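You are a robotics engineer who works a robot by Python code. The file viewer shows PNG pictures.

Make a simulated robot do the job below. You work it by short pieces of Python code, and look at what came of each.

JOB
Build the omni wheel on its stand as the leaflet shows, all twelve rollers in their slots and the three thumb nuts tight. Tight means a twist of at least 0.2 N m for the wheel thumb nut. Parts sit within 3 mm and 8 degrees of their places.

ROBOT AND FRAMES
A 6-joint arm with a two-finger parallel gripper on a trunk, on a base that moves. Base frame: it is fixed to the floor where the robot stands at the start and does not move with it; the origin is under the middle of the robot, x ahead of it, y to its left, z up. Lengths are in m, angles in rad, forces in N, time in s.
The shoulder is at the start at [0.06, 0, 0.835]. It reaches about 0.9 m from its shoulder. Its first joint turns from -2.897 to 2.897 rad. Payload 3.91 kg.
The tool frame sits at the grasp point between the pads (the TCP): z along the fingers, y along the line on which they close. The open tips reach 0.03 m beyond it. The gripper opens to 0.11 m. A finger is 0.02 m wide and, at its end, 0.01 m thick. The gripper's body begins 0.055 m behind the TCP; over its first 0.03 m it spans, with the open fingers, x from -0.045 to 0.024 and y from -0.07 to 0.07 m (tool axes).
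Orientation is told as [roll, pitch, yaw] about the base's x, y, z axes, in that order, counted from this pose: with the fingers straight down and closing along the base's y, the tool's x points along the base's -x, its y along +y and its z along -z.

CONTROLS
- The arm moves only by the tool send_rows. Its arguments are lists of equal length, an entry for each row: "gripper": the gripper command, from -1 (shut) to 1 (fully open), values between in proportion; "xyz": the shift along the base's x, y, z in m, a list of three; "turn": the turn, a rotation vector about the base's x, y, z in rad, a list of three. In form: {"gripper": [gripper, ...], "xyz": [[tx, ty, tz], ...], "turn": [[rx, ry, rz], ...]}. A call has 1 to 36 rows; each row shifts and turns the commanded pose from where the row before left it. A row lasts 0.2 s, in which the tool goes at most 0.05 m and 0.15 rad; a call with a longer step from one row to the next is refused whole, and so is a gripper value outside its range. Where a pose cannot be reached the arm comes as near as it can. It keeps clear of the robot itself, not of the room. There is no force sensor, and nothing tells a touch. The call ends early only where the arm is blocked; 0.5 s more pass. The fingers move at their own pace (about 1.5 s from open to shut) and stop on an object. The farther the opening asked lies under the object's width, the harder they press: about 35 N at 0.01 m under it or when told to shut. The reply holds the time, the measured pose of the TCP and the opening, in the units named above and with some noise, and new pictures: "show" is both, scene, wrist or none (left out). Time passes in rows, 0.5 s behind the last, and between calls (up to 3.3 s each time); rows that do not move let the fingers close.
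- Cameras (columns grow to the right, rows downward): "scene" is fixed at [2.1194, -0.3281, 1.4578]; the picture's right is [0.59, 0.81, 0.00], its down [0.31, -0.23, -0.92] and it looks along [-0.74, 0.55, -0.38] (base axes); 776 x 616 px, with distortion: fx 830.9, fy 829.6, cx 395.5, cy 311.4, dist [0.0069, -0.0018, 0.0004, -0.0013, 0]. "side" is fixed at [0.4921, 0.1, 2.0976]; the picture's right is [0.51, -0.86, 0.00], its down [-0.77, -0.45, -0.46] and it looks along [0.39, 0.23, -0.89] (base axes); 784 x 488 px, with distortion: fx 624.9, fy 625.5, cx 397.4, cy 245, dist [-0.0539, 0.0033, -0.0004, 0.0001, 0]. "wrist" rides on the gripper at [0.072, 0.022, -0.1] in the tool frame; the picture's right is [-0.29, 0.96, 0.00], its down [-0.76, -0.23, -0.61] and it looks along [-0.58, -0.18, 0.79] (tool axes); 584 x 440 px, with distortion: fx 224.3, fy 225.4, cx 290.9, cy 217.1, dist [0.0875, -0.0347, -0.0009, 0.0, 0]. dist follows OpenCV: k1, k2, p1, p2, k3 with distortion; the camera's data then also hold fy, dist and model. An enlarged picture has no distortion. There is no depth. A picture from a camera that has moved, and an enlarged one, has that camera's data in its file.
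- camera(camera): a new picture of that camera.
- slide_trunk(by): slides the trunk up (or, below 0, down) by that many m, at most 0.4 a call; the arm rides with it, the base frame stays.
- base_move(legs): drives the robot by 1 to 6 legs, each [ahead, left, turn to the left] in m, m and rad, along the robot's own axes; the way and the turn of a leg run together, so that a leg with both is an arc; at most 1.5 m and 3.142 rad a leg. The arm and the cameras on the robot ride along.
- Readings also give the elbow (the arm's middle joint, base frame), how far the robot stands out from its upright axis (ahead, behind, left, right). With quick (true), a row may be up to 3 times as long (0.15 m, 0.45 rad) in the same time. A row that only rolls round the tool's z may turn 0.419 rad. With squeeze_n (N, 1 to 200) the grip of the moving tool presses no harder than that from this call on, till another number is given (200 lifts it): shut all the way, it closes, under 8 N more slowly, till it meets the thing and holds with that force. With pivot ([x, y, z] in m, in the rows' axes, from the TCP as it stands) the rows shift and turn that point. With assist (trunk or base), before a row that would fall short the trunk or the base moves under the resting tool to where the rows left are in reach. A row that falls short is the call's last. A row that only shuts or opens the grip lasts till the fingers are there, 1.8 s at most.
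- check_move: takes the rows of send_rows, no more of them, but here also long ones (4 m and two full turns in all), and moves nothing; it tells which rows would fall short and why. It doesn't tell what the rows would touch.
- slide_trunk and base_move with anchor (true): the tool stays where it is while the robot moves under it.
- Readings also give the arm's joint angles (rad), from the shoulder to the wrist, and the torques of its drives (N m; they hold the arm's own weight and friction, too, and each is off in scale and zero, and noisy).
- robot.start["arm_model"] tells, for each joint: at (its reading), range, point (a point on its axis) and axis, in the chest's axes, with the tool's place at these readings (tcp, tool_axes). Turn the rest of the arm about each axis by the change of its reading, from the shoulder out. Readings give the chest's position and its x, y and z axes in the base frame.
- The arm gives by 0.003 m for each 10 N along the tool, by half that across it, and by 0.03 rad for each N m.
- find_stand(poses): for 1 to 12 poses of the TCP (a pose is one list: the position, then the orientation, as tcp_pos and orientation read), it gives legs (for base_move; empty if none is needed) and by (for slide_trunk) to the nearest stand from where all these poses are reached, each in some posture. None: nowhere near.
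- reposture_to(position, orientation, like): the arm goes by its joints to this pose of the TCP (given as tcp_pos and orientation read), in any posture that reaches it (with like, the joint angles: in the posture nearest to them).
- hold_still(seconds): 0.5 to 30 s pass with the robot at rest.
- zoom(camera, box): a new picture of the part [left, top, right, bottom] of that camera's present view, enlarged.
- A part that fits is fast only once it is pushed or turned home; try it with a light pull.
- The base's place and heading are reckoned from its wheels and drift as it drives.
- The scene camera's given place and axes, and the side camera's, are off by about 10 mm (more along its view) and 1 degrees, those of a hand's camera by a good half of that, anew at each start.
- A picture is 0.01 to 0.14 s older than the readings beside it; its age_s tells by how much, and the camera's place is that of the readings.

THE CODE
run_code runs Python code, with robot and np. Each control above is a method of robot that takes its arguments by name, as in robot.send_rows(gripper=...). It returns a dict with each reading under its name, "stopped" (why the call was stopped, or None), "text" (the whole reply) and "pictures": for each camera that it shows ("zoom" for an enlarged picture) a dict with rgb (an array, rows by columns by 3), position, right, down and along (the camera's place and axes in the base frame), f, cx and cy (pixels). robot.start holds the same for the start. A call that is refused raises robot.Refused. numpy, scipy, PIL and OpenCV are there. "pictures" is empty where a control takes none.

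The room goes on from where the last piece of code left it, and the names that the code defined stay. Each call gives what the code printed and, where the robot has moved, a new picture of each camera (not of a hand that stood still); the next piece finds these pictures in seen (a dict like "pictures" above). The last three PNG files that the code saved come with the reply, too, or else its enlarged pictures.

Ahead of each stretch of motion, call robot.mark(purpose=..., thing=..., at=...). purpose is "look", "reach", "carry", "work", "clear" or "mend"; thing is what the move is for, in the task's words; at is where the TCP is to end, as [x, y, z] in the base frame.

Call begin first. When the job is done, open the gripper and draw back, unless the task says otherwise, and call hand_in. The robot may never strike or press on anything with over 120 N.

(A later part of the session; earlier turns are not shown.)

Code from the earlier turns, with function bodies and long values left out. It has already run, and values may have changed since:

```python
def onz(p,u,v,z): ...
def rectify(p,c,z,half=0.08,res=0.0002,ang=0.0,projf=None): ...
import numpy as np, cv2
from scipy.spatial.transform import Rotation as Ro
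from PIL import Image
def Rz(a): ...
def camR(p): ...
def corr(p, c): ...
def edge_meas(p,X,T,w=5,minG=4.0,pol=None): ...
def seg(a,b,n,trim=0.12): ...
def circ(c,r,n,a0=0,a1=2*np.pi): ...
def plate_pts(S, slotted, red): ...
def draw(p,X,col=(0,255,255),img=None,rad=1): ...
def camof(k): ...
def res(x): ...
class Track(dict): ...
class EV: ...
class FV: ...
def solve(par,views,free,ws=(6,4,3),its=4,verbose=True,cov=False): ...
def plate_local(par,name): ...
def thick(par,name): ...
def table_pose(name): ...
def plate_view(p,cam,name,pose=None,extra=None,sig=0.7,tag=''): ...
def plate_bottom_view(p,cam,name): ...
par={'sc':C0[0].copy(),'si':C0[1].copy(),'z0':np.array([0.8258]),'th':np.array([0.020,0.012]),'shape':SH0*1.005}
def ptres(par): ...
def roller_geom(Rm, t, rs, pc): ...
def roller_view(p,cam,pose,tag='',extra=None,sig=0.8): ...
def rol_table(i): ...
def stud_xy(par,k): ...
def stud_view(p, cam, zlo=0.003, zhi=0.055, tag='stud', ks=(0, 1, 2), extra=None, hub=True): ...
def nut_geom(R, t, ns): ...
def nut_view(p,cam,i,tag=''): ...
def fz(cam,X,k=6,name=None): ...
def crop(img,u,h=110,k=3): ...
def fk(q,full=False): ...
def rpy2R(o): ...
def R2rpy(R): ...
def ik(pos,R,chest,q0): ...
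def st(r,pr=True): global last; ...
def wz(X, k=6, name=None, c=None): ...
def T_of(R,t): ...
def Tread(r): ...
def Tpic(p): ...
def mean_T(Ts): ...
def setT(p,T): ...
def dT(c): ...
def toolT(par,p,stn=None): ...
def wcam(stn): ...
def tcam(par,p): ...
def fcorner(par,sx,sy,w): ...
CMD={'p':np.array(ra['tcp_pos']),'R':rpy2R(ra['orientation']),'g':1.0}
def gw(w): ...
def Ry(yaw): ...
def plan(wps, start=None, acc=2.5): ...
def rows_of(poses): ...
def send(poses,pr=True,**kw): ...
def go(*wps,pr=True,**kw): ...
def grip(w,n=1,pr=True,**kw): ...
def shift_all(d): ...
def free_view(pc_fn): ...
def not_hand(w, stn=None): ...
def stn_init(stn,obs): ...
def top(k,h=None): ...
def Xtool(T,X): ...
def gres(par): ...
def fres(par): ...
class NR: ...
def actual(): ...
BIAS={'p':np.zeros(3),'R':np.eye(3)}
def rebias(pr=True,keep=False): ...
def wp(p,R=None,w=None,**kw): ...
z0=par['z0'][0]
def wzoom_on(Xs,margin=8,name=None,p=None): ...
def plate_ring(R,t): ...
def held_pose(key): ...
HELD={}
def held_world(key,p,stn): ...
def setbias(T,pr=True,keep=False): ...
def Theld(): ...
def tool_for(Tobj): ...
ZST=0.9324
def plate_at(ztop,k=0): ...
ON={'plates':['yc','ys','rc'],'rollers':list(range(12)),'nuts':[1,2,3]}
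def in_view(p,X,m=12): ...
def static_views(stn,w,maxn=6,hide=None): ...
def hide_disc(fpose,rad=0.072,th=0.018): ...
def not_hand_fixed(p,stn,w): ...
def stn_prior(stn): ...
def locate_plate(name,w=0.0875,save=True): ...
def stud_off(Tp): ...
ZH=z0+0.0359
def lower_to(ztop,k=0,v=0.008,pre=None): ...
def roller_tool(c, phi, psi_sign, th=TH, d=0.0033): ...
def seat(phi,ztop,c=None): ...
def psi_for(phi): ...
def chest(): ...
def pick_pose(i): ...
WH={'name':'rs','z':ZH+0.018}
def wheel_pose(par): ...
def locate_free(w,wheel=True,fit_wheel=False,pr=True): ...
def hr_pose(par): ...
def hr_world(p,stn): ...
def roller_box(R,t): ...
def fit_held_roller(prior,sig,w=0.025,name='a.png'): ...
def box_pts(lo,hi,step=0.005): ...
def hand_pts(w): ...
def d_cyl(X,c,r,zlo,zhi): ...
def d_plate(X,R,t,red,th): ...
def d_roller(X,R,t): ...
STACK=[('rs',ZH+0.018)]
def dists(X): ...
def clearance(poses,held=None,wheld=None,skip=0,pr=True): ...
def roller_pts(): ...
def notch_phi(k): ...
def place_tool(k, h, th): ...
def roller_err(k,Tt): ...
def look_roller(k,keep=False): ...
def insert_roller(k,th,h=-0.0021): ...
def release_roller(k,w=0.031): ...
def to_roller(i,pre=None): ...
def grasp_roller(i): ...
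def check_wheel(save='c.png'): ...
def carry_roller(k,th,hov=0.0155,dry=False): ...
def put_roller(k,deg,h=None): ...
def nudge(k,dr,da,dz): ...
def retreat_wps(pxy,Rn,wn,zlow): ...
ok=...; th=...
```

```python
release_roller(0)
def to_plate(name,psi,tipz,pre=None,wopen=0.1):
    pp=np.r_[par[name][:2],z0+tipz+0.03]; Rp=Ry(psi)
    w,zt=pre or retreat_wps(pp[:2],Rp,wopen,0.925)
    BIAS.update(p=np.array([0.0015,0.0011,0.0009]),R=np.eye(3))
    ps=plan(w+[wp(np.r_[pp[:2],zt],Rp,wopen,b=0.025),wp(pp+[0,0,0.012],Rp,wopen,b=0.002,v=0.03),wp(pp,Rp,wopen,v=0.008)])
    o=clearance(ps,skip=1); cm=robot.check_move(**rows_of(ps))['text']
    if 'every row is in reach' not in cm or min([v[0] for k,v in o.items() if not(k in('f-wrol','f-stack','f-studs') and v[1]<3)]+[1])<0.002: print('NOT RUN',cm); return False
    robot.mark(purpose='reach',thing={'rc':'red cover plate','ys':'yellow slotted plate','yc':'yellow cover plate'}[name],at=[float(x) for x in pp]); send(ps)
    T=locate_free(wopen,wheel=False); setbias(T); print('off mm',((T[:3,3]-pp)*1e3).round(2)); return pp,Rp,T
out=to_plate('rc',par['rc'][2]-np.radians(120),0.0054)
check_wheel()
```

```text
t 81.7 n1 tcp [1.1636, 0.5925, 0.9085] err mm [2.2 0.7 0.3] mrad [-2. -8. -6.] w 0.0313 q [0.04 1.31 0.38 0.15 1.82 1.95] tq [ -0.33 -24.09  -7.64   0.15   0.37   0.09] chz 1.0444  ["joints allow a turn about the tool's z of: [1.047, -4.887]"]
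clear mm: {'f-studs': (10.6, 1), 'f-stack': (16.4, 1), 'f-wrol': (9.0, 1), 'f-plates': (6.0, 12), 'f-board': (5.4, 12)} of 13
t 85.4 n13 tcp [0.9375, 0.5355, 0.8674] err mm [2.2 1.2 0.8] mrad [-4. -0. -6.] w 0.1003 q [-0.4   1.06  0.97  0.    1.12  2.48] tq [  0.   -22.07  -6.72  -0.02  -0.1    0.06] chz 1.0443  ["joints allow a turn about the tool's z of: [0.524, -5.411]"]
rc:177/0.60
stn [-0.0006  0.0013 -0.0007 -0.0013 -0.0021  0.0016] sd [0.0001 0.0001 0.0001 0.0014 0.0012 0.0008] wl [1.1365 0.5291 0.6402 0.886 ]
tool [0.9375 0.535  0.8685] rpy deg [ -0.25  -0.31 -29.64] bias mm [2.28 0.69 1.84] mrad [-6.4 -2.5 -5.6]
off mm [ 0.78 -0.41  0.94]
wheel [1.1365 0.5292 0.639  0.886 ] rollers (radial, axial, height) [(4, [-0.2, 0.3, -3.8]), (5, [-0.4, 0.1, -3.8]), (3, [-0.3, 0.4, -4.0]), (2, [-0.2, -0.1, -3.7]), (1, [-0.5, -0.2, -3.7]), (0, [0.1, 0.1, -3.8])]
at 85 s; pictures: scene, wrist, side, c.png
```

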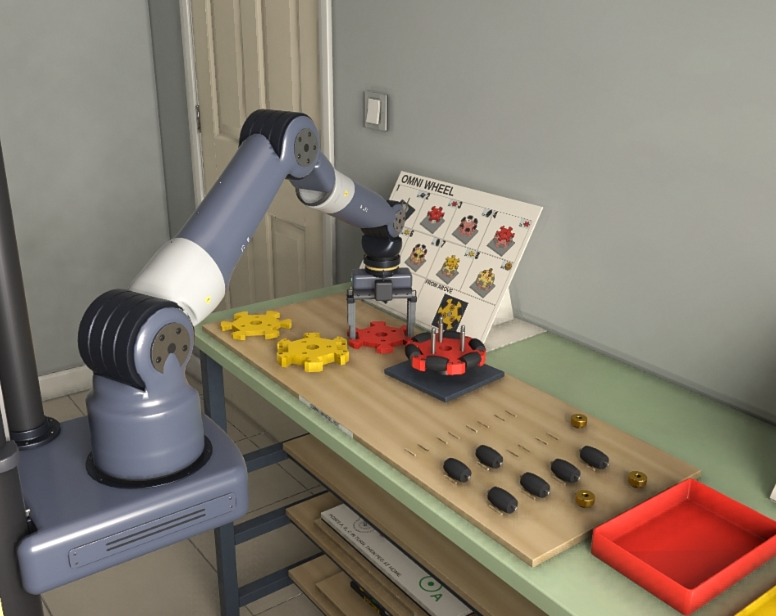

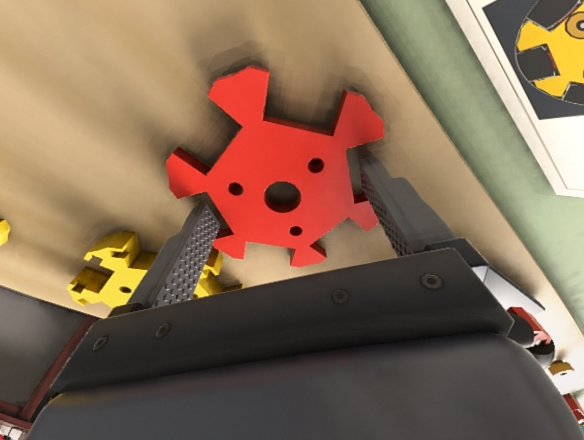

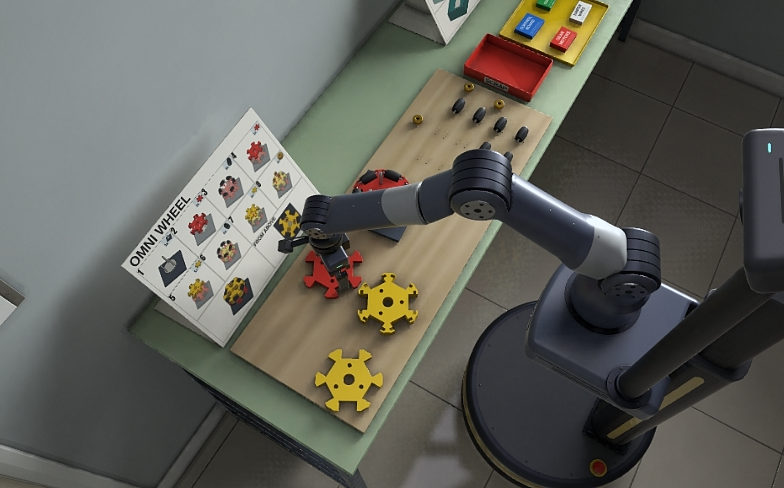

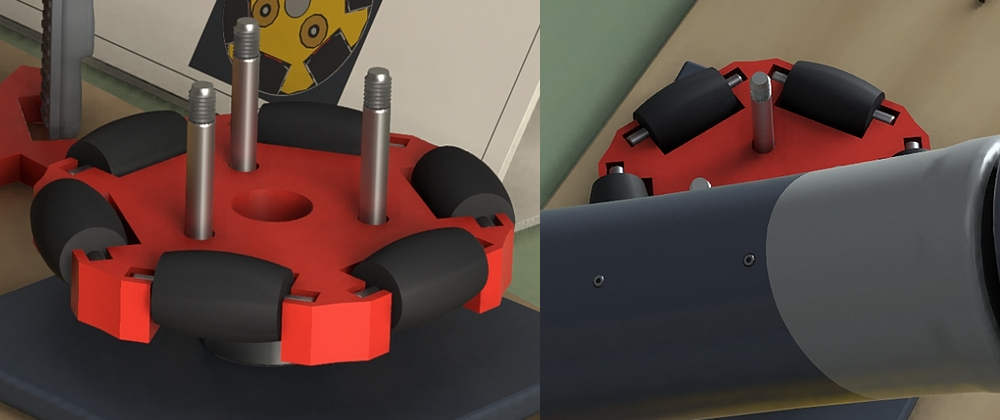

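```python
def grasp_plate(name,out):
    pp,Rp,T=out; off=T[:3,3]-pp; rows=[(CMD['p'],CMD['R'],gw(0.074))]
    if np.abs(off).max()>0.0006: rows=[(pp-BIAS['p'],BIAS['R'].T@Rp,gw(0.094)),(pp-BIAS['p'],BIAS['R'].T@Rp,gw(0.074))]
    r=send(rows); ON['plates'].remove(name)
    Th=np.linalg.inv(T_of(BIAS['R']@CMD['R'],CMD['p']+BIAS['p']))@T_of(*table_pose(name)(par)); HELD['h']=Th[:3,:3]; par['h']=np.r_[Th[:3,3],0,0,0]
    Tt,Tp=locate_plate(name); setbias(Tt); print('grip depth mm',round(30-par['h'][2]*1e3,2),'plate z',Tp[2,3].round(4)); return 0.085<r['grip_width']<0.089
def carry_plate(name,k,dry=False):
    th=0.018 if name[1]=='s' else 0.010
    Tg=tool_for(plate_at(ZST+th+0.005,k)); p0=CMD['p']+BIAS['p']; d=Tg[:2,3]-p0[:2]; L=np.linalg.norm(d); zc_=Tg[2,3]+0.014
    u=max(0.12,1-0.13/L); Rm=Ro.from_rotvec(u*Ro.from_matrix(Tg[:3,:3]@CMD['R'].T).as_rotvec()).as_matrix()@CMD['R']
    first=dict(p=CMD['p']+[0,0,0.65*(zc_-p0[2])],v=0.035,b=0.035)
    BIAS.update(p=np.array([0.0016,0.0009,0.0008]),R=np.eye(3))
    ps=plan([first,wp(np.r_[p0[:2]+u*d,zc_],Rm,b=0.03),wp(np.r_[Tg[:2,3],zc_],Tg[:3,:3],b=0.01),wp(Tg[:3,3]+[0,0,0.003],Tg[:3,:3],v=0.015,b=0.001),wp(Tg[:3,3],Tg[:3,:3],v=0.003)])
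    X=np.vstack([circ((0,0,z),r,40)[0] for z in(0,-th) for r in(0.071,0.06,0.05,0.04,0.03)]); X=Xtool(Theld(),X)
    o=clearance(ps,X,0.088,skip=2); cm=robot.check_move(**rows_of(ps))['text']
    if dry or 'every row is in reach' not in cm or min([v[0] for v in o.values()]+[1])<0.003: print('NOT RUN',cm); return False
    robot.mark(purpose='carry',thing={'rc':'red cover plate','ys':'yellow slotted plate','yc':'yellow cover plate'}[name],at=[float(x) for x in tool_for(plate_at(STACK[-1][1]+th,k))[:3,3]]); send(ps); return True
def show_plate(name,keep=False):
    Tt,Tp=locate_plate(name); setbias(Tt,keep=keep); print('plate',Tp[:3,3].round(4),np.degrees(Ro.from_matrix(Tp[:3,:3]).as_euler('xyz')).round(2),'hole-stud mm',stud_off(Tp).tolist()); return Tt,Tp
if grasp_plate('rc',out):
    print(np.degrees(R2rpy(tool_for(plate_at(0.95,1))[:3,:3])))
    if carry_plate('rc',1): show_plate('rc')
```

```text
t 86.1 n2 tcp [0.9366, 0.5368, 0.868] err mm [2.1 2.1 2.3] mrad [ 1. -2. -3.] w 0.0869 q [-0.4   1.06  0.98 -0.    1.1   2.48] tq [ -0.47 -20.44  -6.39   0.04   0.02   0.09] chz 1.0443  ["joints allow a turn about the tool's z of: [0.524, -5.411]"]
sc:170/0.26 si:85/0.26 held:150/0.67
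h [ 0.0005 -0.      0.0266  0.0088 -0.002   0.0035] fixed-only minus joint mm [ 0.   -0.   -0.01] stn [ 0.0001  0.0007 -0.0004  0.0003 -0.0016  0.    ]
tool [0.9369 0.5357 0.8684] rpy deg [  0.45   0.16 -29.09] bias mm [2.42 1.   2.74] mrad [ 1.7 -3.9 -1.7]
grip depth mm 3.4 plate z 0.8418
[ 0.50696363  0.11341439 36.87926546]
clear mm: {'h-studs': (5.0, 12), 'f-studs': (18.6, 12)} of 13
t 89.2 n13 tcp [1.1382, 0.53, 0.9748] err mm [2.7 2.  1.6] mrad [-2. -2. -5.] w 0.0869 q [-0.05  0.78  1.15  0.01  1.21  0.98] tq [ -0.57 -19.47  -7.36   0.    -0.08   0.19] chz 1.0443  ["joints allow a turn about the tool's z of: [1.92, -3.84]"]
sc:149/0.61 si:98/0.50 r7:60/0.15 r11:50/0.17 held:150/0.83
h [ 0.0005 -0.0002  0.0267  0.0103 -0.0039  0.0041] fixed-only minus joint mm [-0.01  0.04 -0.03] stn [-0.0007 -0.0009 -0.0018 -0.0007 -0.0007  0.0011]
tool [1.1386 0.5294 0.9753] rpy deg [ 0.41  0.16 36.66] bias mm [3.15 1.42 2.08] mrad [-1.8 -0.3 -3.8]
plate [1.1382 0.5291 0.9486] [  0.04   0.19 156.42] hole-stud mm [[1.8, 0.4], [1.61, 0.27], [1.82, 0.18]]
at 89 s; pictures: scene, wrist, side, a.png, b.png
```

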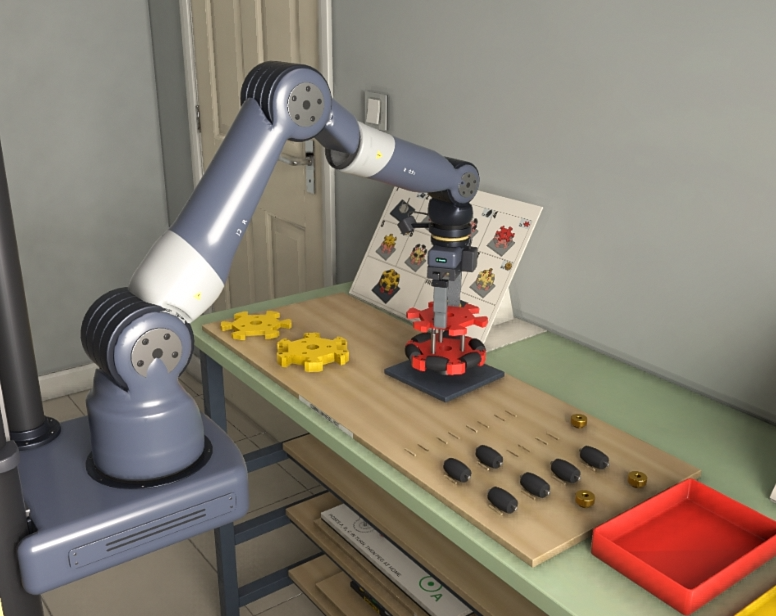

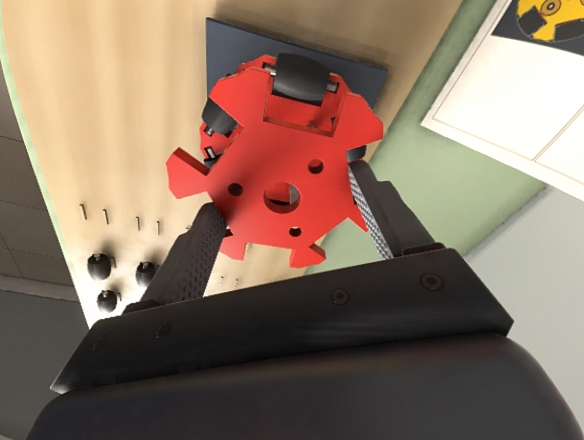

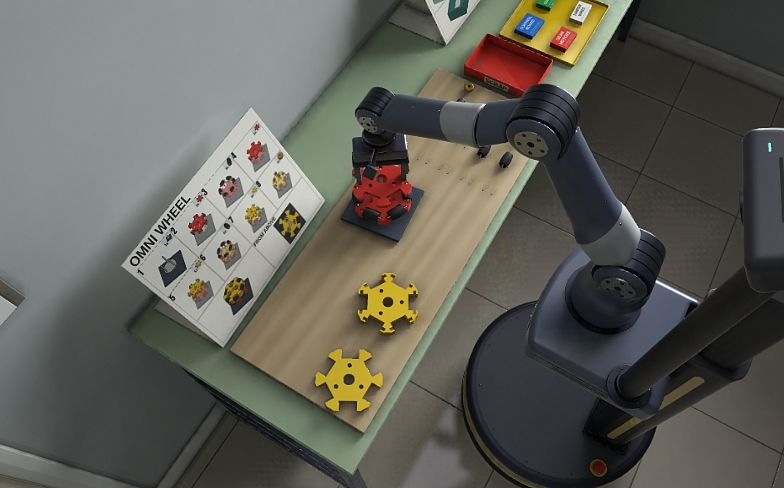

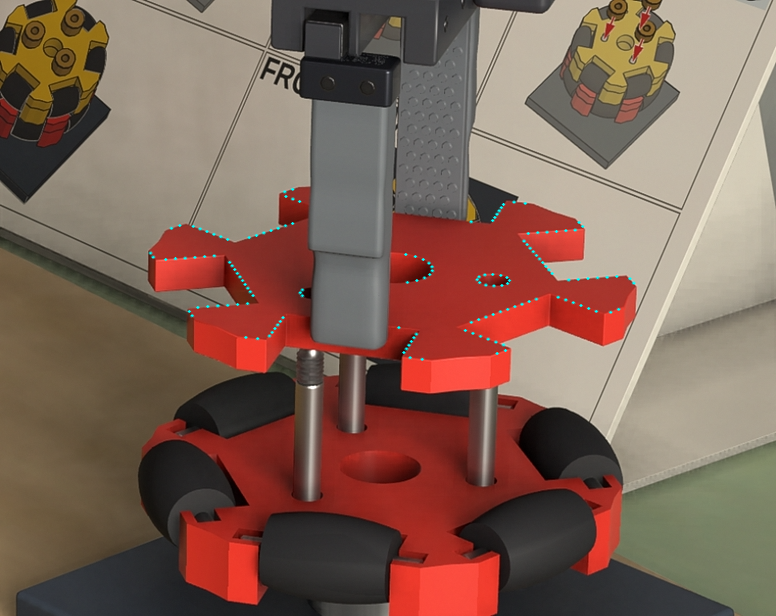

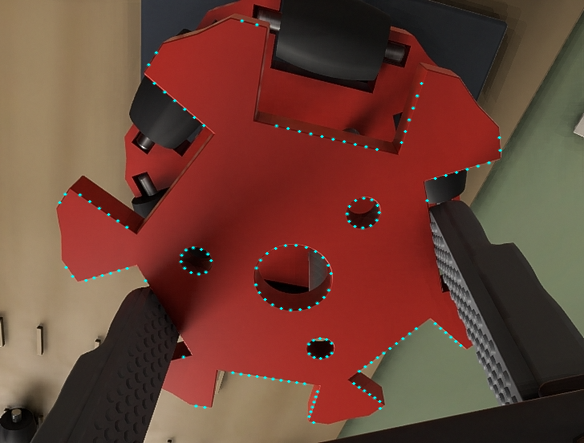

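```python
def plate_at(ztop,k=0,c=None):
    c=par['st'] if c is None else c
    return T_of(Rz(c[2]+k*2*np.pi/3),[c[0],c[1],ztop])
ctr=np.array([1.1365,0.5290,0.6400])
def slide_plate(zs,k,c):
    rows=[]
    for z in zs:
        Tg=tool_for(plate_at(z,k,c)); rows.append((Tg[:3,3]-BIAS['p'],BIAS['R'].T@Tg[:3,:3],CMD['g']))
    r=send(rows); dz=r['tcp_pos'][2]-Tg[2,3]; print('dz mm',round(dz*1e3,1)); return dz
slide_plate([ZST+0.010+0.0035,ZST+0.010+0.002],1,ctr)
Tt,Tp=show_plate('rc')
```

```text
t 89.9 n2 tcp [1.1387, 0.5281, 0.9722] err mm [4.9 0.2 3.2] mrad [-5. -4. -9.] w 0.0869 q [-0.05  0.78  1.16  0.01  1.2   0.98] tq [ -0.97 -18.93  -7.66   0.04  -0.11   0.14] chz 1.0443  ["joints allow a turn about the tool's z of: [1.92, -3.84]"]
dz mm 1.1
sc:147/0.59 si:95/0.45 r7:63/0.17 held:150/0.90
h [ 0.0005 -0.0002  0.0267  0.0107 -0.0038  0.0036] fixed-only minus joint mm [-0.    0.01 -0.01] stn [ 0.0005 -0.0002 -0.0007 -0.0022  0.0002  0.0005]
tool [1.1375 0.5287 0.9722] rpy deg [ 0.45  0.15 36.62] bias mm [3.63 0.81 3.23] mrad [-3.  -2.8 -8.8]
plate [1.137  0.5283 0.9456] [  0.02   0.17 156.41] hole-stud mm [[0.6, -0.33], [0.41, -0.47], [0.63, -0.57]]
at 90 s; pictures: scene, wrist, side, a.png, b.png
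```

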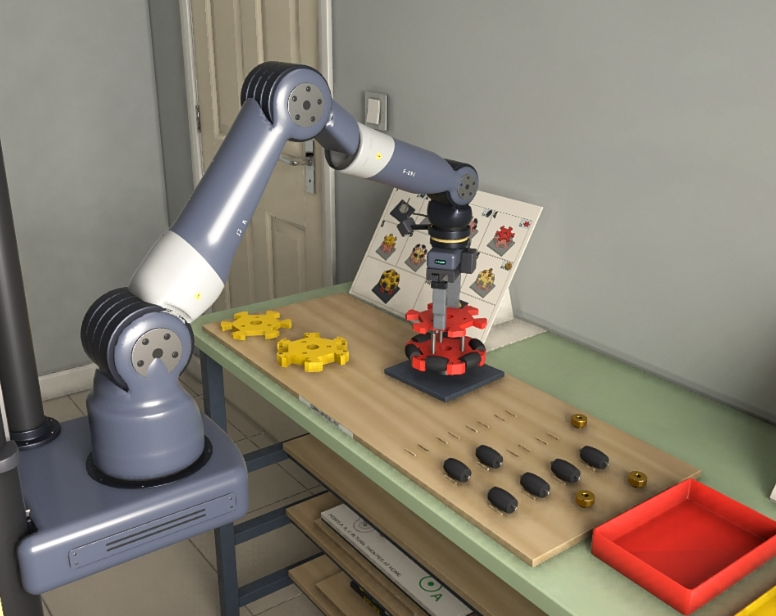

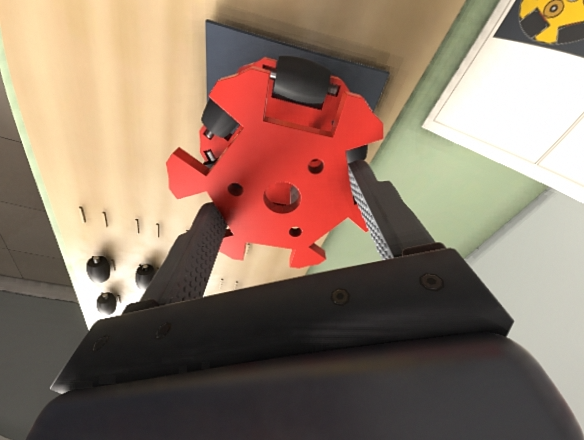

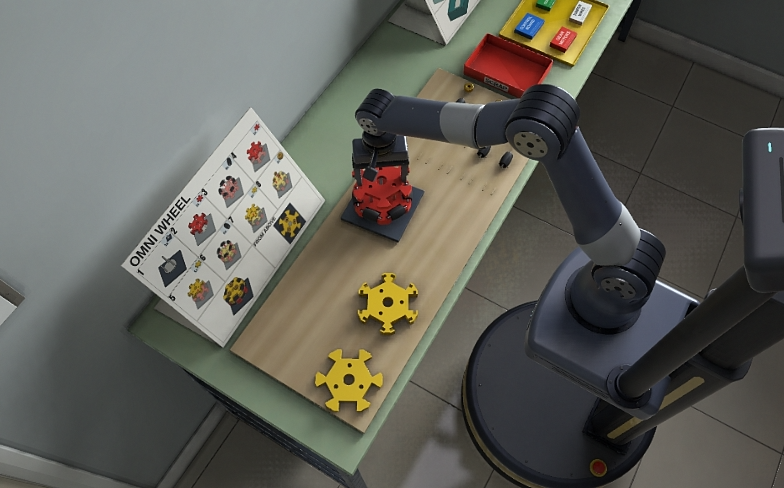

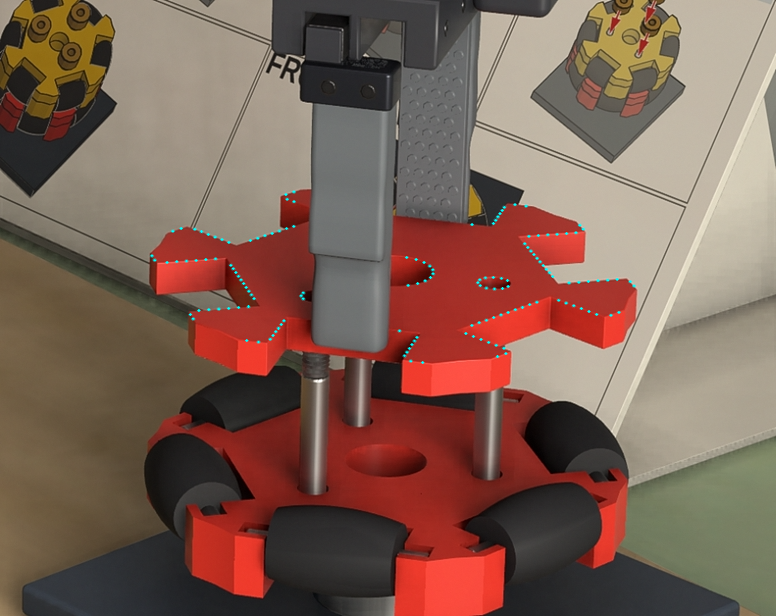

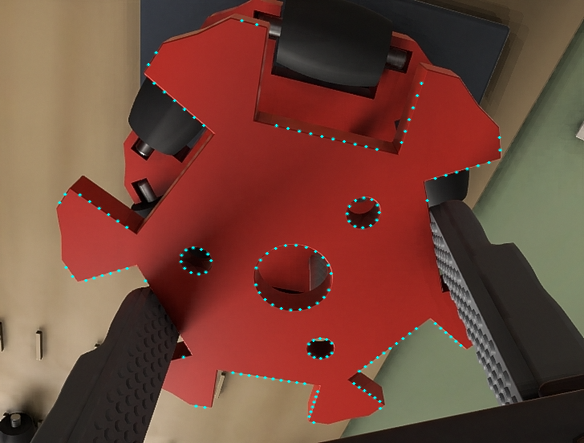

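```python
BIAS.update(p=np.array([0.0032,0.0009,0.0016]),R=Ro.from_rotvec([-0.002,-0.002,-0.005]).as_matrix())
dz=slide_plate([0.9420,0.9390,0.9355],1,ctr)
if dz<0.003:
    dz=slide_plate([0.928,0.918,0.910,0.9045,0.9015,0.9002],1,ctr)
Tt,Tp=show_plate('rc',keep=True); print('tips above plate mm',(Tt[2,3]-0.03-0.886)*1e3)
```

```text
t 91.0 n3 tcp [1.1359, 0.5301, 0.9629] err mm [2.1 1.7 2.3] mrad [-2.  3. -2.] w 0.0869 q [-0.05  0.79  1.16  0.01  1.18  0.97] tq [  0.48 -19.04  -7.78  -0.08  -0.42   0.04] chz 1.0443  ["joints allow a turn about the tool's z of: [1.92, -3.84]"]
dz mm 0.7
t 92.3 n6 tcp [1.1369, 0.5295, 0.9289] err mm [3.1 1.1 3.6] mrad [ 1.  2. -1.] w 0.0869 q [-0.05  0.84  1.2   0.01  1.1   0.97] tq [ -0.23 -19.28  -7.3    0.07  -0.17   0.11] chz 1.0449  ["joints allow a turn about the tool's z of: [1.92, -3.84]"]
dz mm 2.0
sc:147/0.50 si:92/0.35 r7:38/1.49 held:139/0.52
h [ 0.0005 -0.0002  0.0267  0.0073 -0.0037  0.0041] fixed-only minus joint mm [ 0.01 -0.01  0.  ] stn [-0.0001 -0.0012 -0.001   0.0005 -0.0015 -0.0012]
tool [1.1367 0.5293 0.9289] rpy deg [ 0.73  0.27 37.24] bias mm [2.89 0.88 3.62] mrad [-0.9 -0.   1.3]
plate [1.1362 0.529  0.9022] [ -0.11  -0.3  157.  ] hole-stud mm [[-0.45, 0.15], [-0.22, 0.32], [-0.49, 0.44]]
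tips above plate mm 12.884567868328144
at 92 s; pictures: scene, wrist, side, a.png, b.png
```

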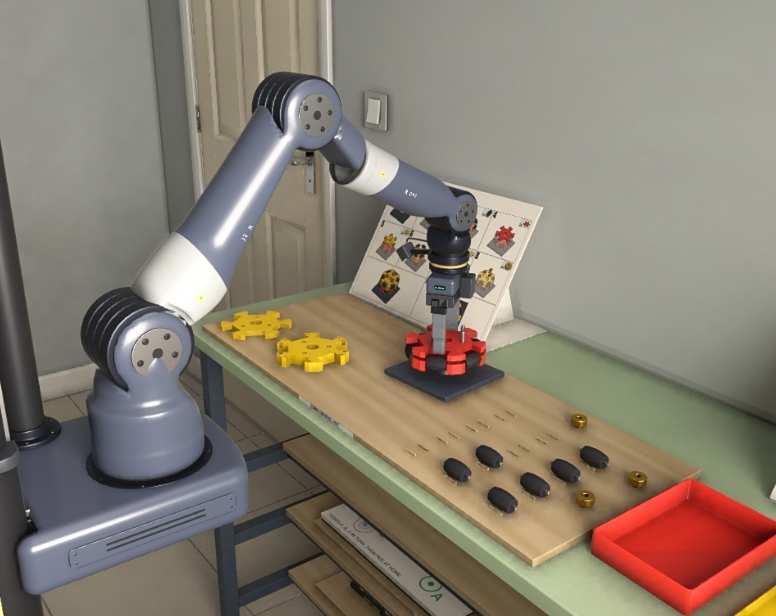

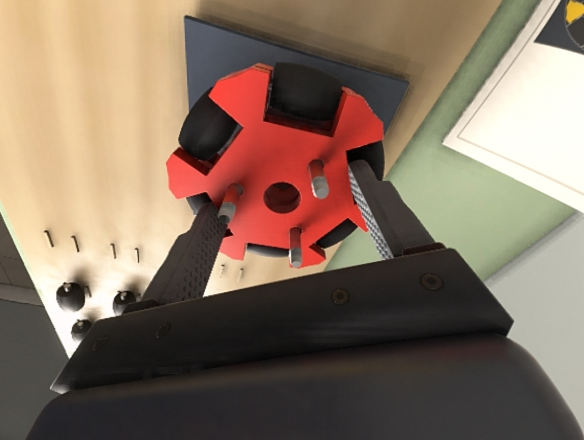

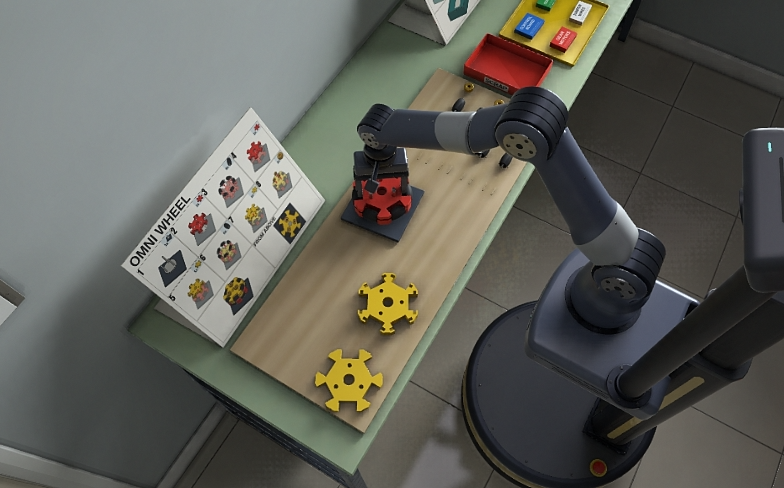

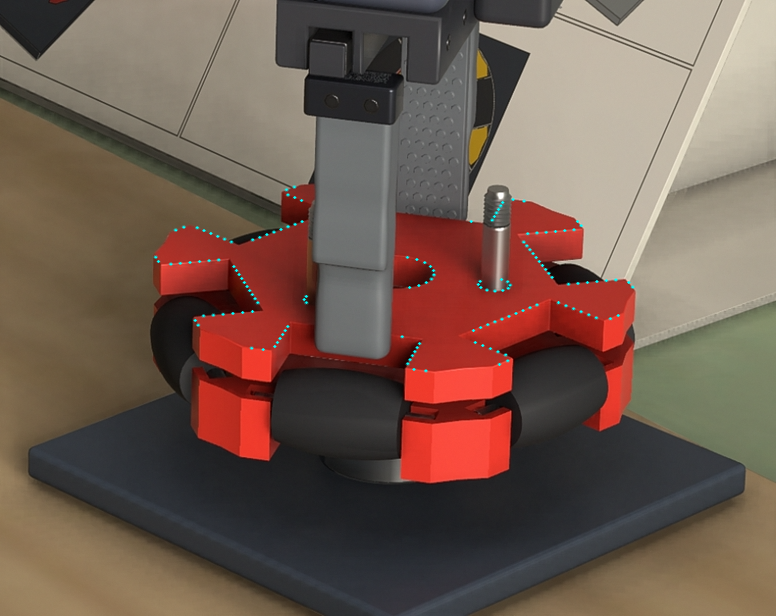

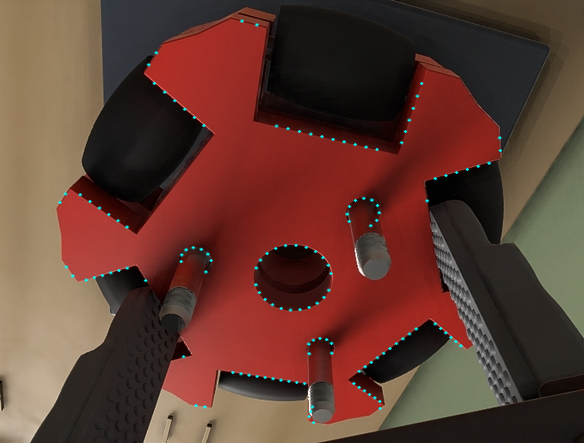

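```python
setbias(Tt,pr=False); BIAS['R']=Ro.from_rotvec([-0.001,-0.0005,0.0]).as_matrix()
slide_plate([0.9005,0.8995],1,ctr)
Tt,Tp=show_plate('rc',keep=True); print('tips above plate mm',(Tt[2,3]-0.03-0.886)*1e3)
```

```text
t 92.9 n2 tcp [1.1367, 0.5287, 0.9241] err mm [2.7 0.2 1.5] mrad [-4. -2. -5.] w 0.0869 q [-0.05  0.84  1.2   0.    1.1   0.98] tq [ -0.7  -19.84  -7.21  -0.07  -0.08   0.14] chz 1.0449  ["joints allow a turn about the tool's z of: [1.92, -3.84]"]
dz mm -2.1
sc:140/0.52 si:95/0.33 r7:62/0.16 held:140/0.61
h [ 0.0005 -0.0002  0.0267  0.0095 -0.0054  0.0032] fixed-only minus joint mm [-0.02  0.06 -0.03] stn [ 0.      0.001  -0.0015 -0.0023 -0.0004  0.    ]
tool [1.1371 0.5293 0.9254] rpy deg [ 0.31  0.21 36.59] bias mm [3.06 0.83 2.84] mrad [-2.5 -1.7 -5.5]
plate [1.1367 0.529  0.8987] [  0.03   0.25 156.4 ] hole-stud mm [[0.3, 0.26], [0.1, 0.12], [0.32, 0.02]]
tips above plate mm 9.445890587621463
at 93 s; pictures: scene, wrist, side, a.png, b.png
```

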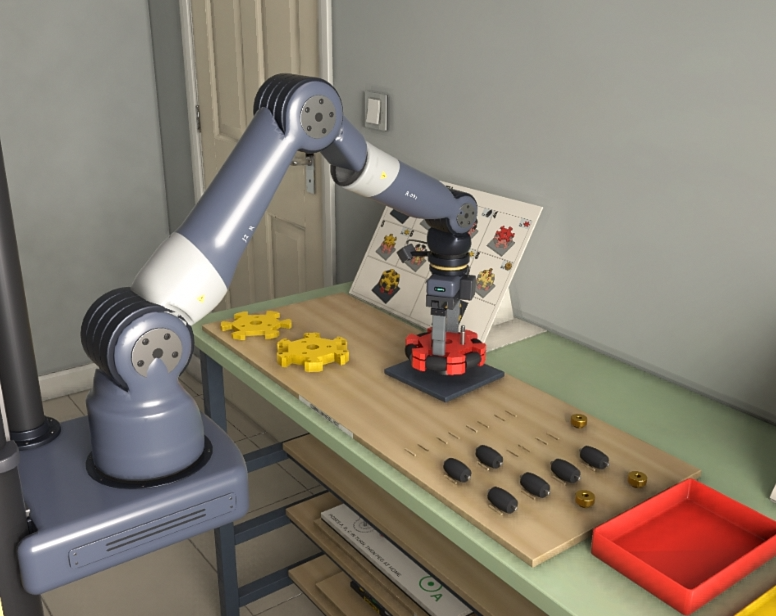

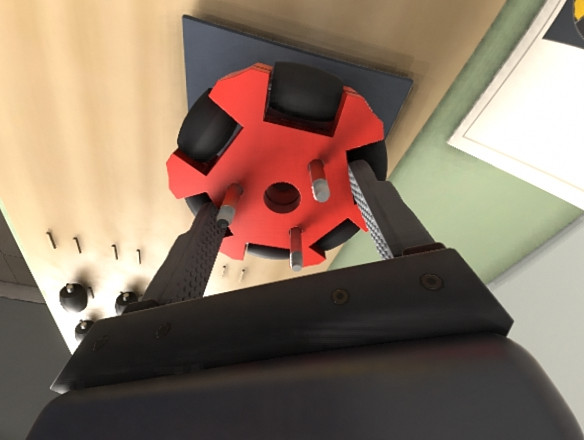

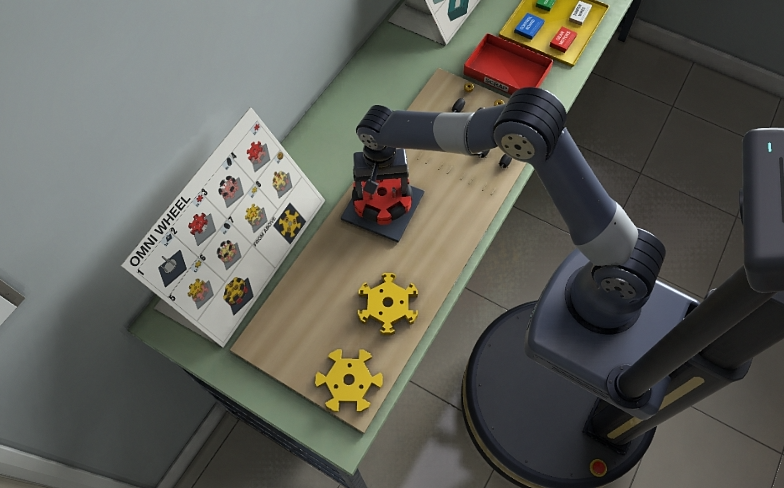

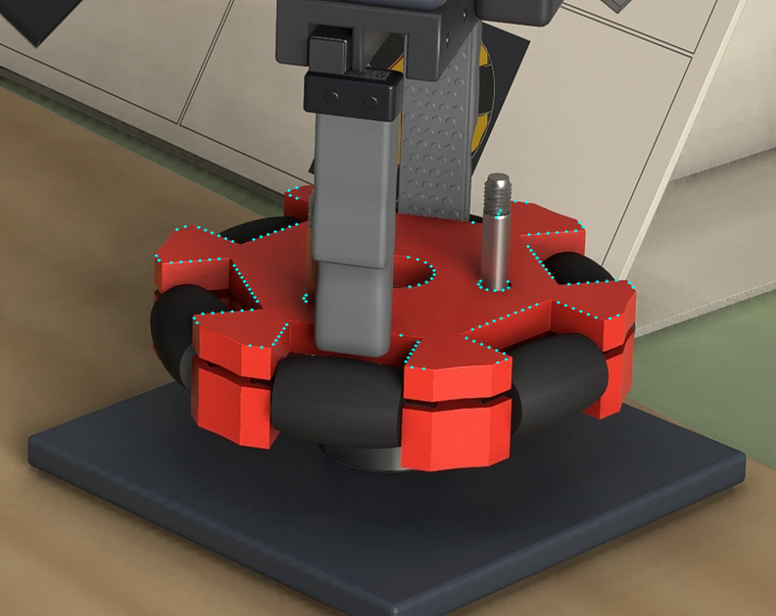

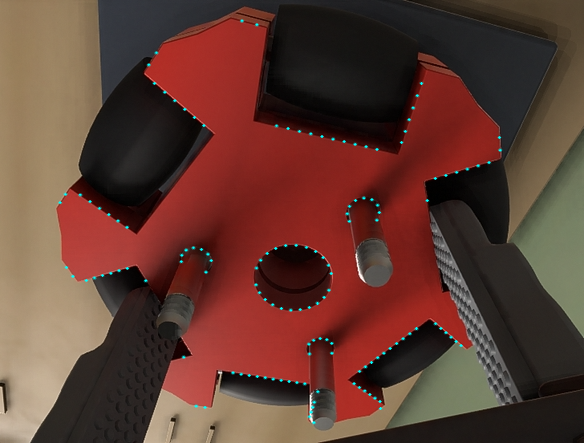

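```python
setbias(Tt,pr=False)
robot.mark(purpose='clear',thing='red cover plate',at=[1.137,0.529,0.98])
grip(0.094)
STACK.append(('rc',ZH+0.028)); WH['name']='rc'; par['wl']=np.array([1.1366,0.529,0.638,ZH+0.0278])
def up_wps(pxy,Rn,wn,zt=0.925):
    p0=CMD['p']+BIAS['p']; zc_=ZST+0.05; d=pxy-p0[:2]; L=np.linalg.norm(d); u=min(0.7,0.11/L)
    Rm=Ro.from_rotvec(u*Ro.from_matrix(Rn@CMD['R'].T).as_rotvec()).as_matrix()@CMD['R']
    return [dict(p=np.r_[p0[:2],zc_]-BIAS['p'],v=0.035,b=0.014),dict(p=np.r_[p0[:2]+u*d,zc_]-BIAS['p'],R=Rm,g=CMD['g']+u*(gw(wn)-CMD['g']),b=0.04)],zt
def to_plate(name,psi,tipz,pre=None,wopen=0.1,bias=(0.0024,0.001,0.0018)):
    pp=np.r_[par[name][:2],z0+tipz+0.03]; Rp=Ry(psi)
    w,zt=(pre or retreat_wps)(pp[:2],Rp,wopen,0.925)
    BIAS.update(p=np.array(bias),R=np.eye(3))
    ps=plan(w+[wp(np.r_[pp[:2],zt],Rp,wopen,b=0.025),wp(pp+[0,0,0.012],Rp,wopen,b=0.002,v=0.03),wp(pp,Rp,wopen,v=0.008)])
    o=clearance(ps,skip=1); cm=robot.check_move(**rows_of(ps))['text']
    if 'every row is in reach' not in cm or min([v[0] for k,v in o.items() if not(k in('f-wrol','f-stack','f-studs') and v[1]<3)]+[1])<0.002: print('NOT RUN',cm); return False
    robot.mark(purpose='reach',thing={'rc':'red cover plate','ys':'yellow slotted plate','yc':'yellow cover plate'}[name],at=[float(x) for x in pp]); send(ps)
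    T=locate_free(wopen,wheel=False); setbias(T); print('off mm',((T[:3,3]-pp)*1e3).round(2)); return pp,Rp,T
out=to_plate('ys',par['ys'][2]+np.radians(90),0.0045,up_wps)
def wheel_full(save='c.png'):
    vs=[plate_view(fz(c,wheel_pose(par)[1]-[0,0,0.01]),c[:2],WH['name'],lambda par:(Ro.from_rotvec(np.r_[par['tilt'],0]).as_matrix()@wheel_pose(par)[0],wheel_pose(par)[1]),tag='w'+c[:2]) for c in('scene','side')]
    par['tilt']=np.zeros(2); solve(par,vs,['wl','tilt'],ws=(8,5,3)); print('top plate',par['wl'].round(4),'tilt deg',np.degrees(par['tilt']).round(2),'height over hub mm',round((par['wl'][3]-ZH)*1e3,2))
    if save: Image.fromarray(np.hstack([vs[0].p['rgb'][100:520,120:660],vs[1].p['rgb'][34:454,160:620]])).save(save)
wheel_full()
```

```text
t 93.7 n1 tcp [1.1366, 0.5286, 0.924] err mm [2.6 0.1 1.4] mrad [-5. -3. -5.] w 0.0941 q [-0.05  0.84  1.19  0.    1.1   0.98] tq [  0.14 -18.28  -7.18  -0.16  -0.04   0.13] chz 1.0449  ["joints allow a turn about the tool's z of: [1.92, -3.84]"]
clear mm: {'f-studs': (16.7, 2), 'f-stack': (16.8, 1), 'f-wrol': (17.6, 1), 'f-plates': (6.0, 10), 'f-board': (4.5, 11)} of 12
t 96.7 n12 tcp [0.9302, 0.3856, 0.8675] err mm [3.4 1.  2.7] mrad [ 0. -2. -1.] w 0.0998 q [-0.54  0.78  1.54 -0.    0.82  1.58] tq [ -0.1  -17.46  -5.47  -0.03   0.01   0.09] chz 1.0448  ["joints allow a turn about the tool's z of: [1.396, -4.538]"]
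ys:199/0.16
stn [ 0.0001 -0.0005 -0.0007 -0.0012  0.0001  0.0007] sd [0.     0.     0.0001 0.001  0.001  0.0006] wl [1.1366 0.529  0.638  0.8958]
tool [0.9305 0.3853 0.8689] rpy deg [-0.13 -0.14 30.46] bias mm [3.7  0.69 4.06] mrad [-0.7 -3.3 -2.6]
off mm [ 1.3  -0.31  2.26]
wsc:202/0.52 wsi:203/0.34
top plate [1.1366 0.5287 0.638  0.8959] tilt deg [-0.04  0.05] height over hub mm 27.92
at 97 s; pictures: scene, wrist, side, c.png
```

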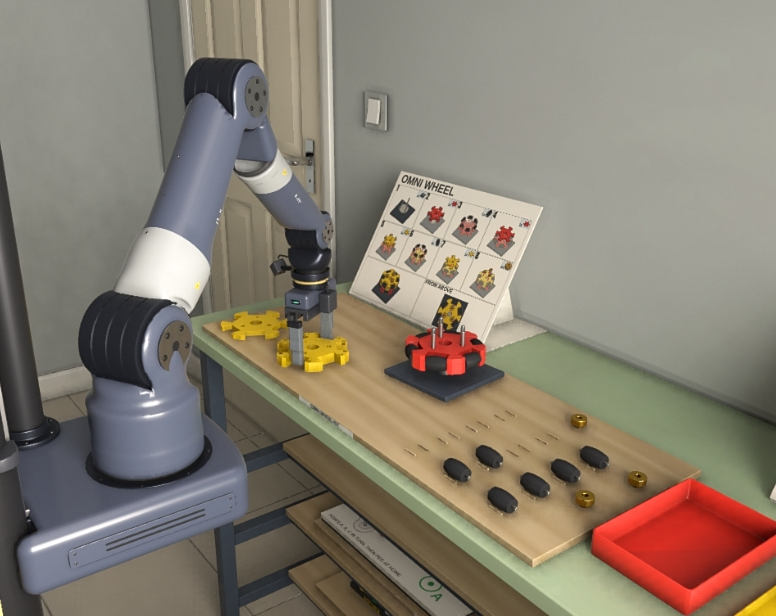

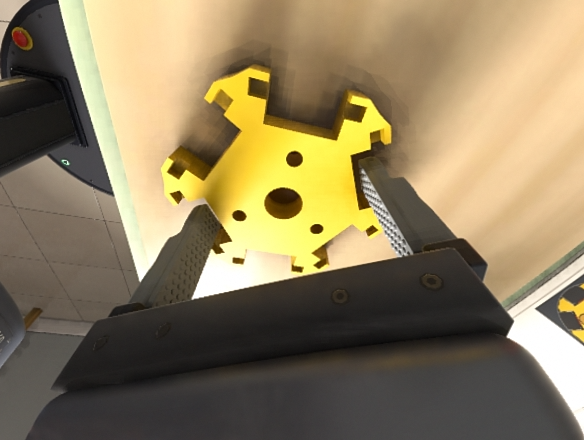

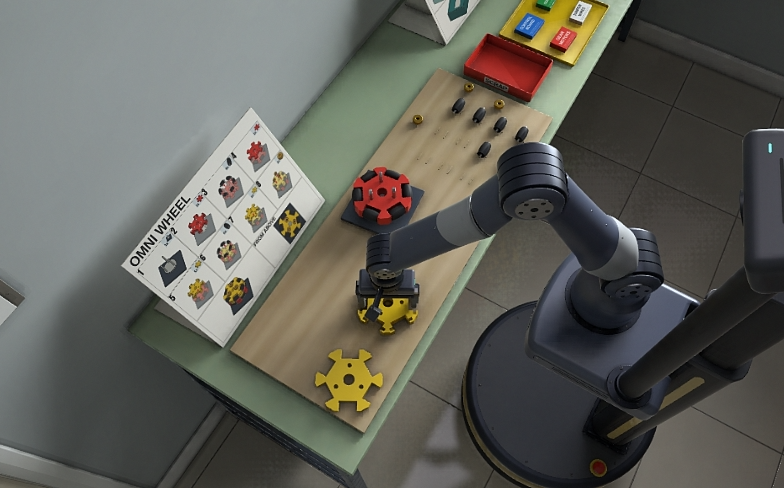

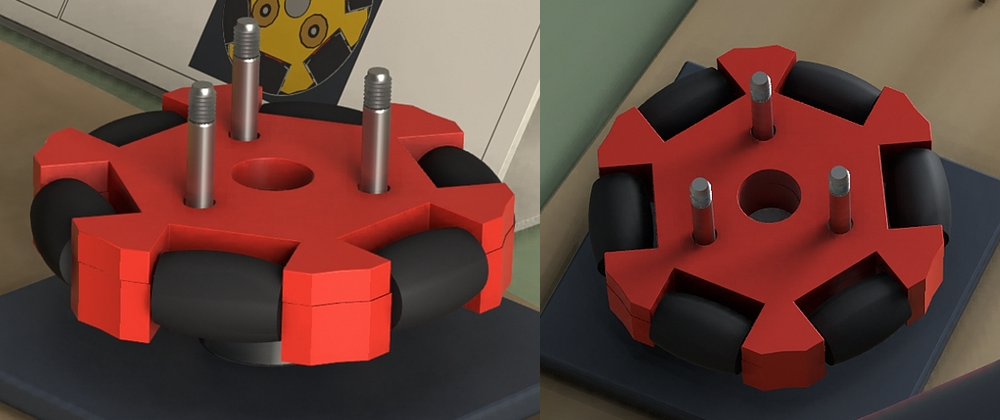

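```python
def grasp_plate(name,out,fix=False):
    pp,Rp,T=out; rows=[(CMD['p'],CMD['R'],gw(0.074))]
    if fix: rows=[(pp-BIAS['p'],BIAS['R'].T@Rp,gw(0.094)),(pp-BIAS['p'],BIAS['R'].T@Rp,gw(0.074))]
    r=send(rows); ON['plates'].remove(name)
    Th=np.linalg.inv(T_of(BIAS['R']@CMD['R'],CMD['p']+BIAS['p']))@T_of(*table_pose(name)(par)); HELD['h']=Th[:3,:3]; par['h']=np.r_[Th[:3,3],0,0,0]
    Tt,Tp=locate_plate(name); setbias(Tt); print('grip depth mm',round(30-par['h'][2]*1e3,2),'plate z',Tp[2,3].round(4)); return 0.085<r['grip_width']<0.089
def carry_plate(name,k,dry=False):
    th=0.018 if name[1]=='s' else 0.010
    Tg=tool_for(plate_at(ZST+th+0.0055,k)); p0=CMD['p']+BIAS['p']; d=Tg[:2,3]-p0[:2]; L=np.linalg.norm(d); zc_=Tg[2,3]+0.014
    u=max(0.12,1-0.15/L); Rm=Ro.from_rotvec(u*Ro.from_matrix(Tg[:3,:3]@CMD['R'].T).as_rotvec()).as_matrix()@CMD['R']
    first=dict(p=CMD['p']+[0,0,0.65*(zc_-p0[2])],v=0.035,b=0.035)
    BIAS['p']=BIAS['p']-[0,0,0.0006]; BIAS['R']=Rz(-0.003)
    ps=plan([first,wp(np.r_[p0[:2]+u*d,zc_],Rm,b=0.03),wp(np.r_[Tg[:2,3],zc_],Tg[:3,:3],b=0.01),wp(Tg[:3,3]+[0,0,0.003],Tg[:3,:3],v=0.015,b=0.001),wp(Tg[:3,3],Tg[:3,:3],v=0.003)])
    X=np.vstack([circ((0,0,z),r,40)[0] for z in(0,-th) for r in(0.071,0.06,0.05,0.04,0.03)]); X=Xtool(Theld(),X)
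    o=clearance(ps,X,0.088,skip=2); cm=robot.check_move(**rows_of(ps))['text']
    if dry or 'every row is in reach' not in cm or min([v[0] for v in o.values()]+[1])<0.003: print('NOT RUN',cm); return False
    robot.mark(purpose='carry',thing={'rc':'red cover plate','ys':'yellow slotted plate','yc':'yellow cover plate'}[name],at=[float(x) for x in tool_for(plate_at(STACK[-1][1]+th,k))[:3,3]]); send(ps); return True
if grasp_plate('ys',out):
    print(np.degrees(R2rpy(tool_for(plate_at(0.95,2))[:3,:3])))
    if carry_plate('ys',2): Tt,Tp=show_plate('ys')
```

```text
t 97.3 n1 tcp [0.9301, 0.3858, 0.867] err mm [3.3 1.2 2.2] mrad [ 1. -4. -1.] w 0.0879 q [-0.54  0.78  1.54 -0.    0.82  1.58] tq [ -0.57 -16.67  -5.62  -0.15   0.19   0.2 ] chz 1.0448  ["joints allow a turn about the tool's z of: [1.396, -4.538]"]
sc:175/0.13 si:77/0.13 held:164/0.14
h [ 0.0011 -0.0001  0.0184 -0.0006 -0.0007  0.0014] fixed-only minus joint mm [-0.  0. -0.] stn [ 0.0002 -0.0002 -0.0005 -0.001  -0.0017  0.0008]
tool [0.9304 0.3855 0.8684] rpy deg [-0.17 -0.1  30.46] bias mm [3.6  0.87 3.54] mrad [-1.7 -3.  -2.6]
grip depth mm 11.6 plate z 0.85
[-0.16577547 -0.10282999  6.61173357]
clear mm: {'h-studs': (5.5, 10), 'f-studs': (15.6, 10)} of 11
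t 100.0 n11 tcp [1.1375, 0.529, 0.9731] err mm [3.6 0.8 1.7] mrad [ 1. -5. -0.] w 0.0874 q [-0.06  0.78  1.15 -0.01  1.22  1.51] tq [  0.05 -19.9   -7.76   0.01  -0.11   0.09] chz 1.0448  ["joints allow a turn about the tool's z of: [1.396, -4.538]"]
sc:188/0.23 si:119/0.34 held:164/0.13
h [ 0.0011 -0.0001  0.0184 -0.0001 -0.0002  0.0015] fixed-only minus joint mm [-0.  0. -0.] stn [ 0.0002  0.0013 -0.0012 -0.0014 -0.0008  0.    ]
tool [1.1368 0.5293 0.9734] rpy deg [-0.19 -0.35  6.76] bias mm [2.85 1.08 2.07] mrad [ 0.1 -4.4 -0.4]
plate [1.1359 0.529  0.955 ] [  0.22  -0.05 -83.18] hole-stud mm [[-0.49, 0.21], [-0.61, 0.26], [-0.6, 0.13]]
at 100 s; pictures: scene, wrist, side, a.png, b.png
```

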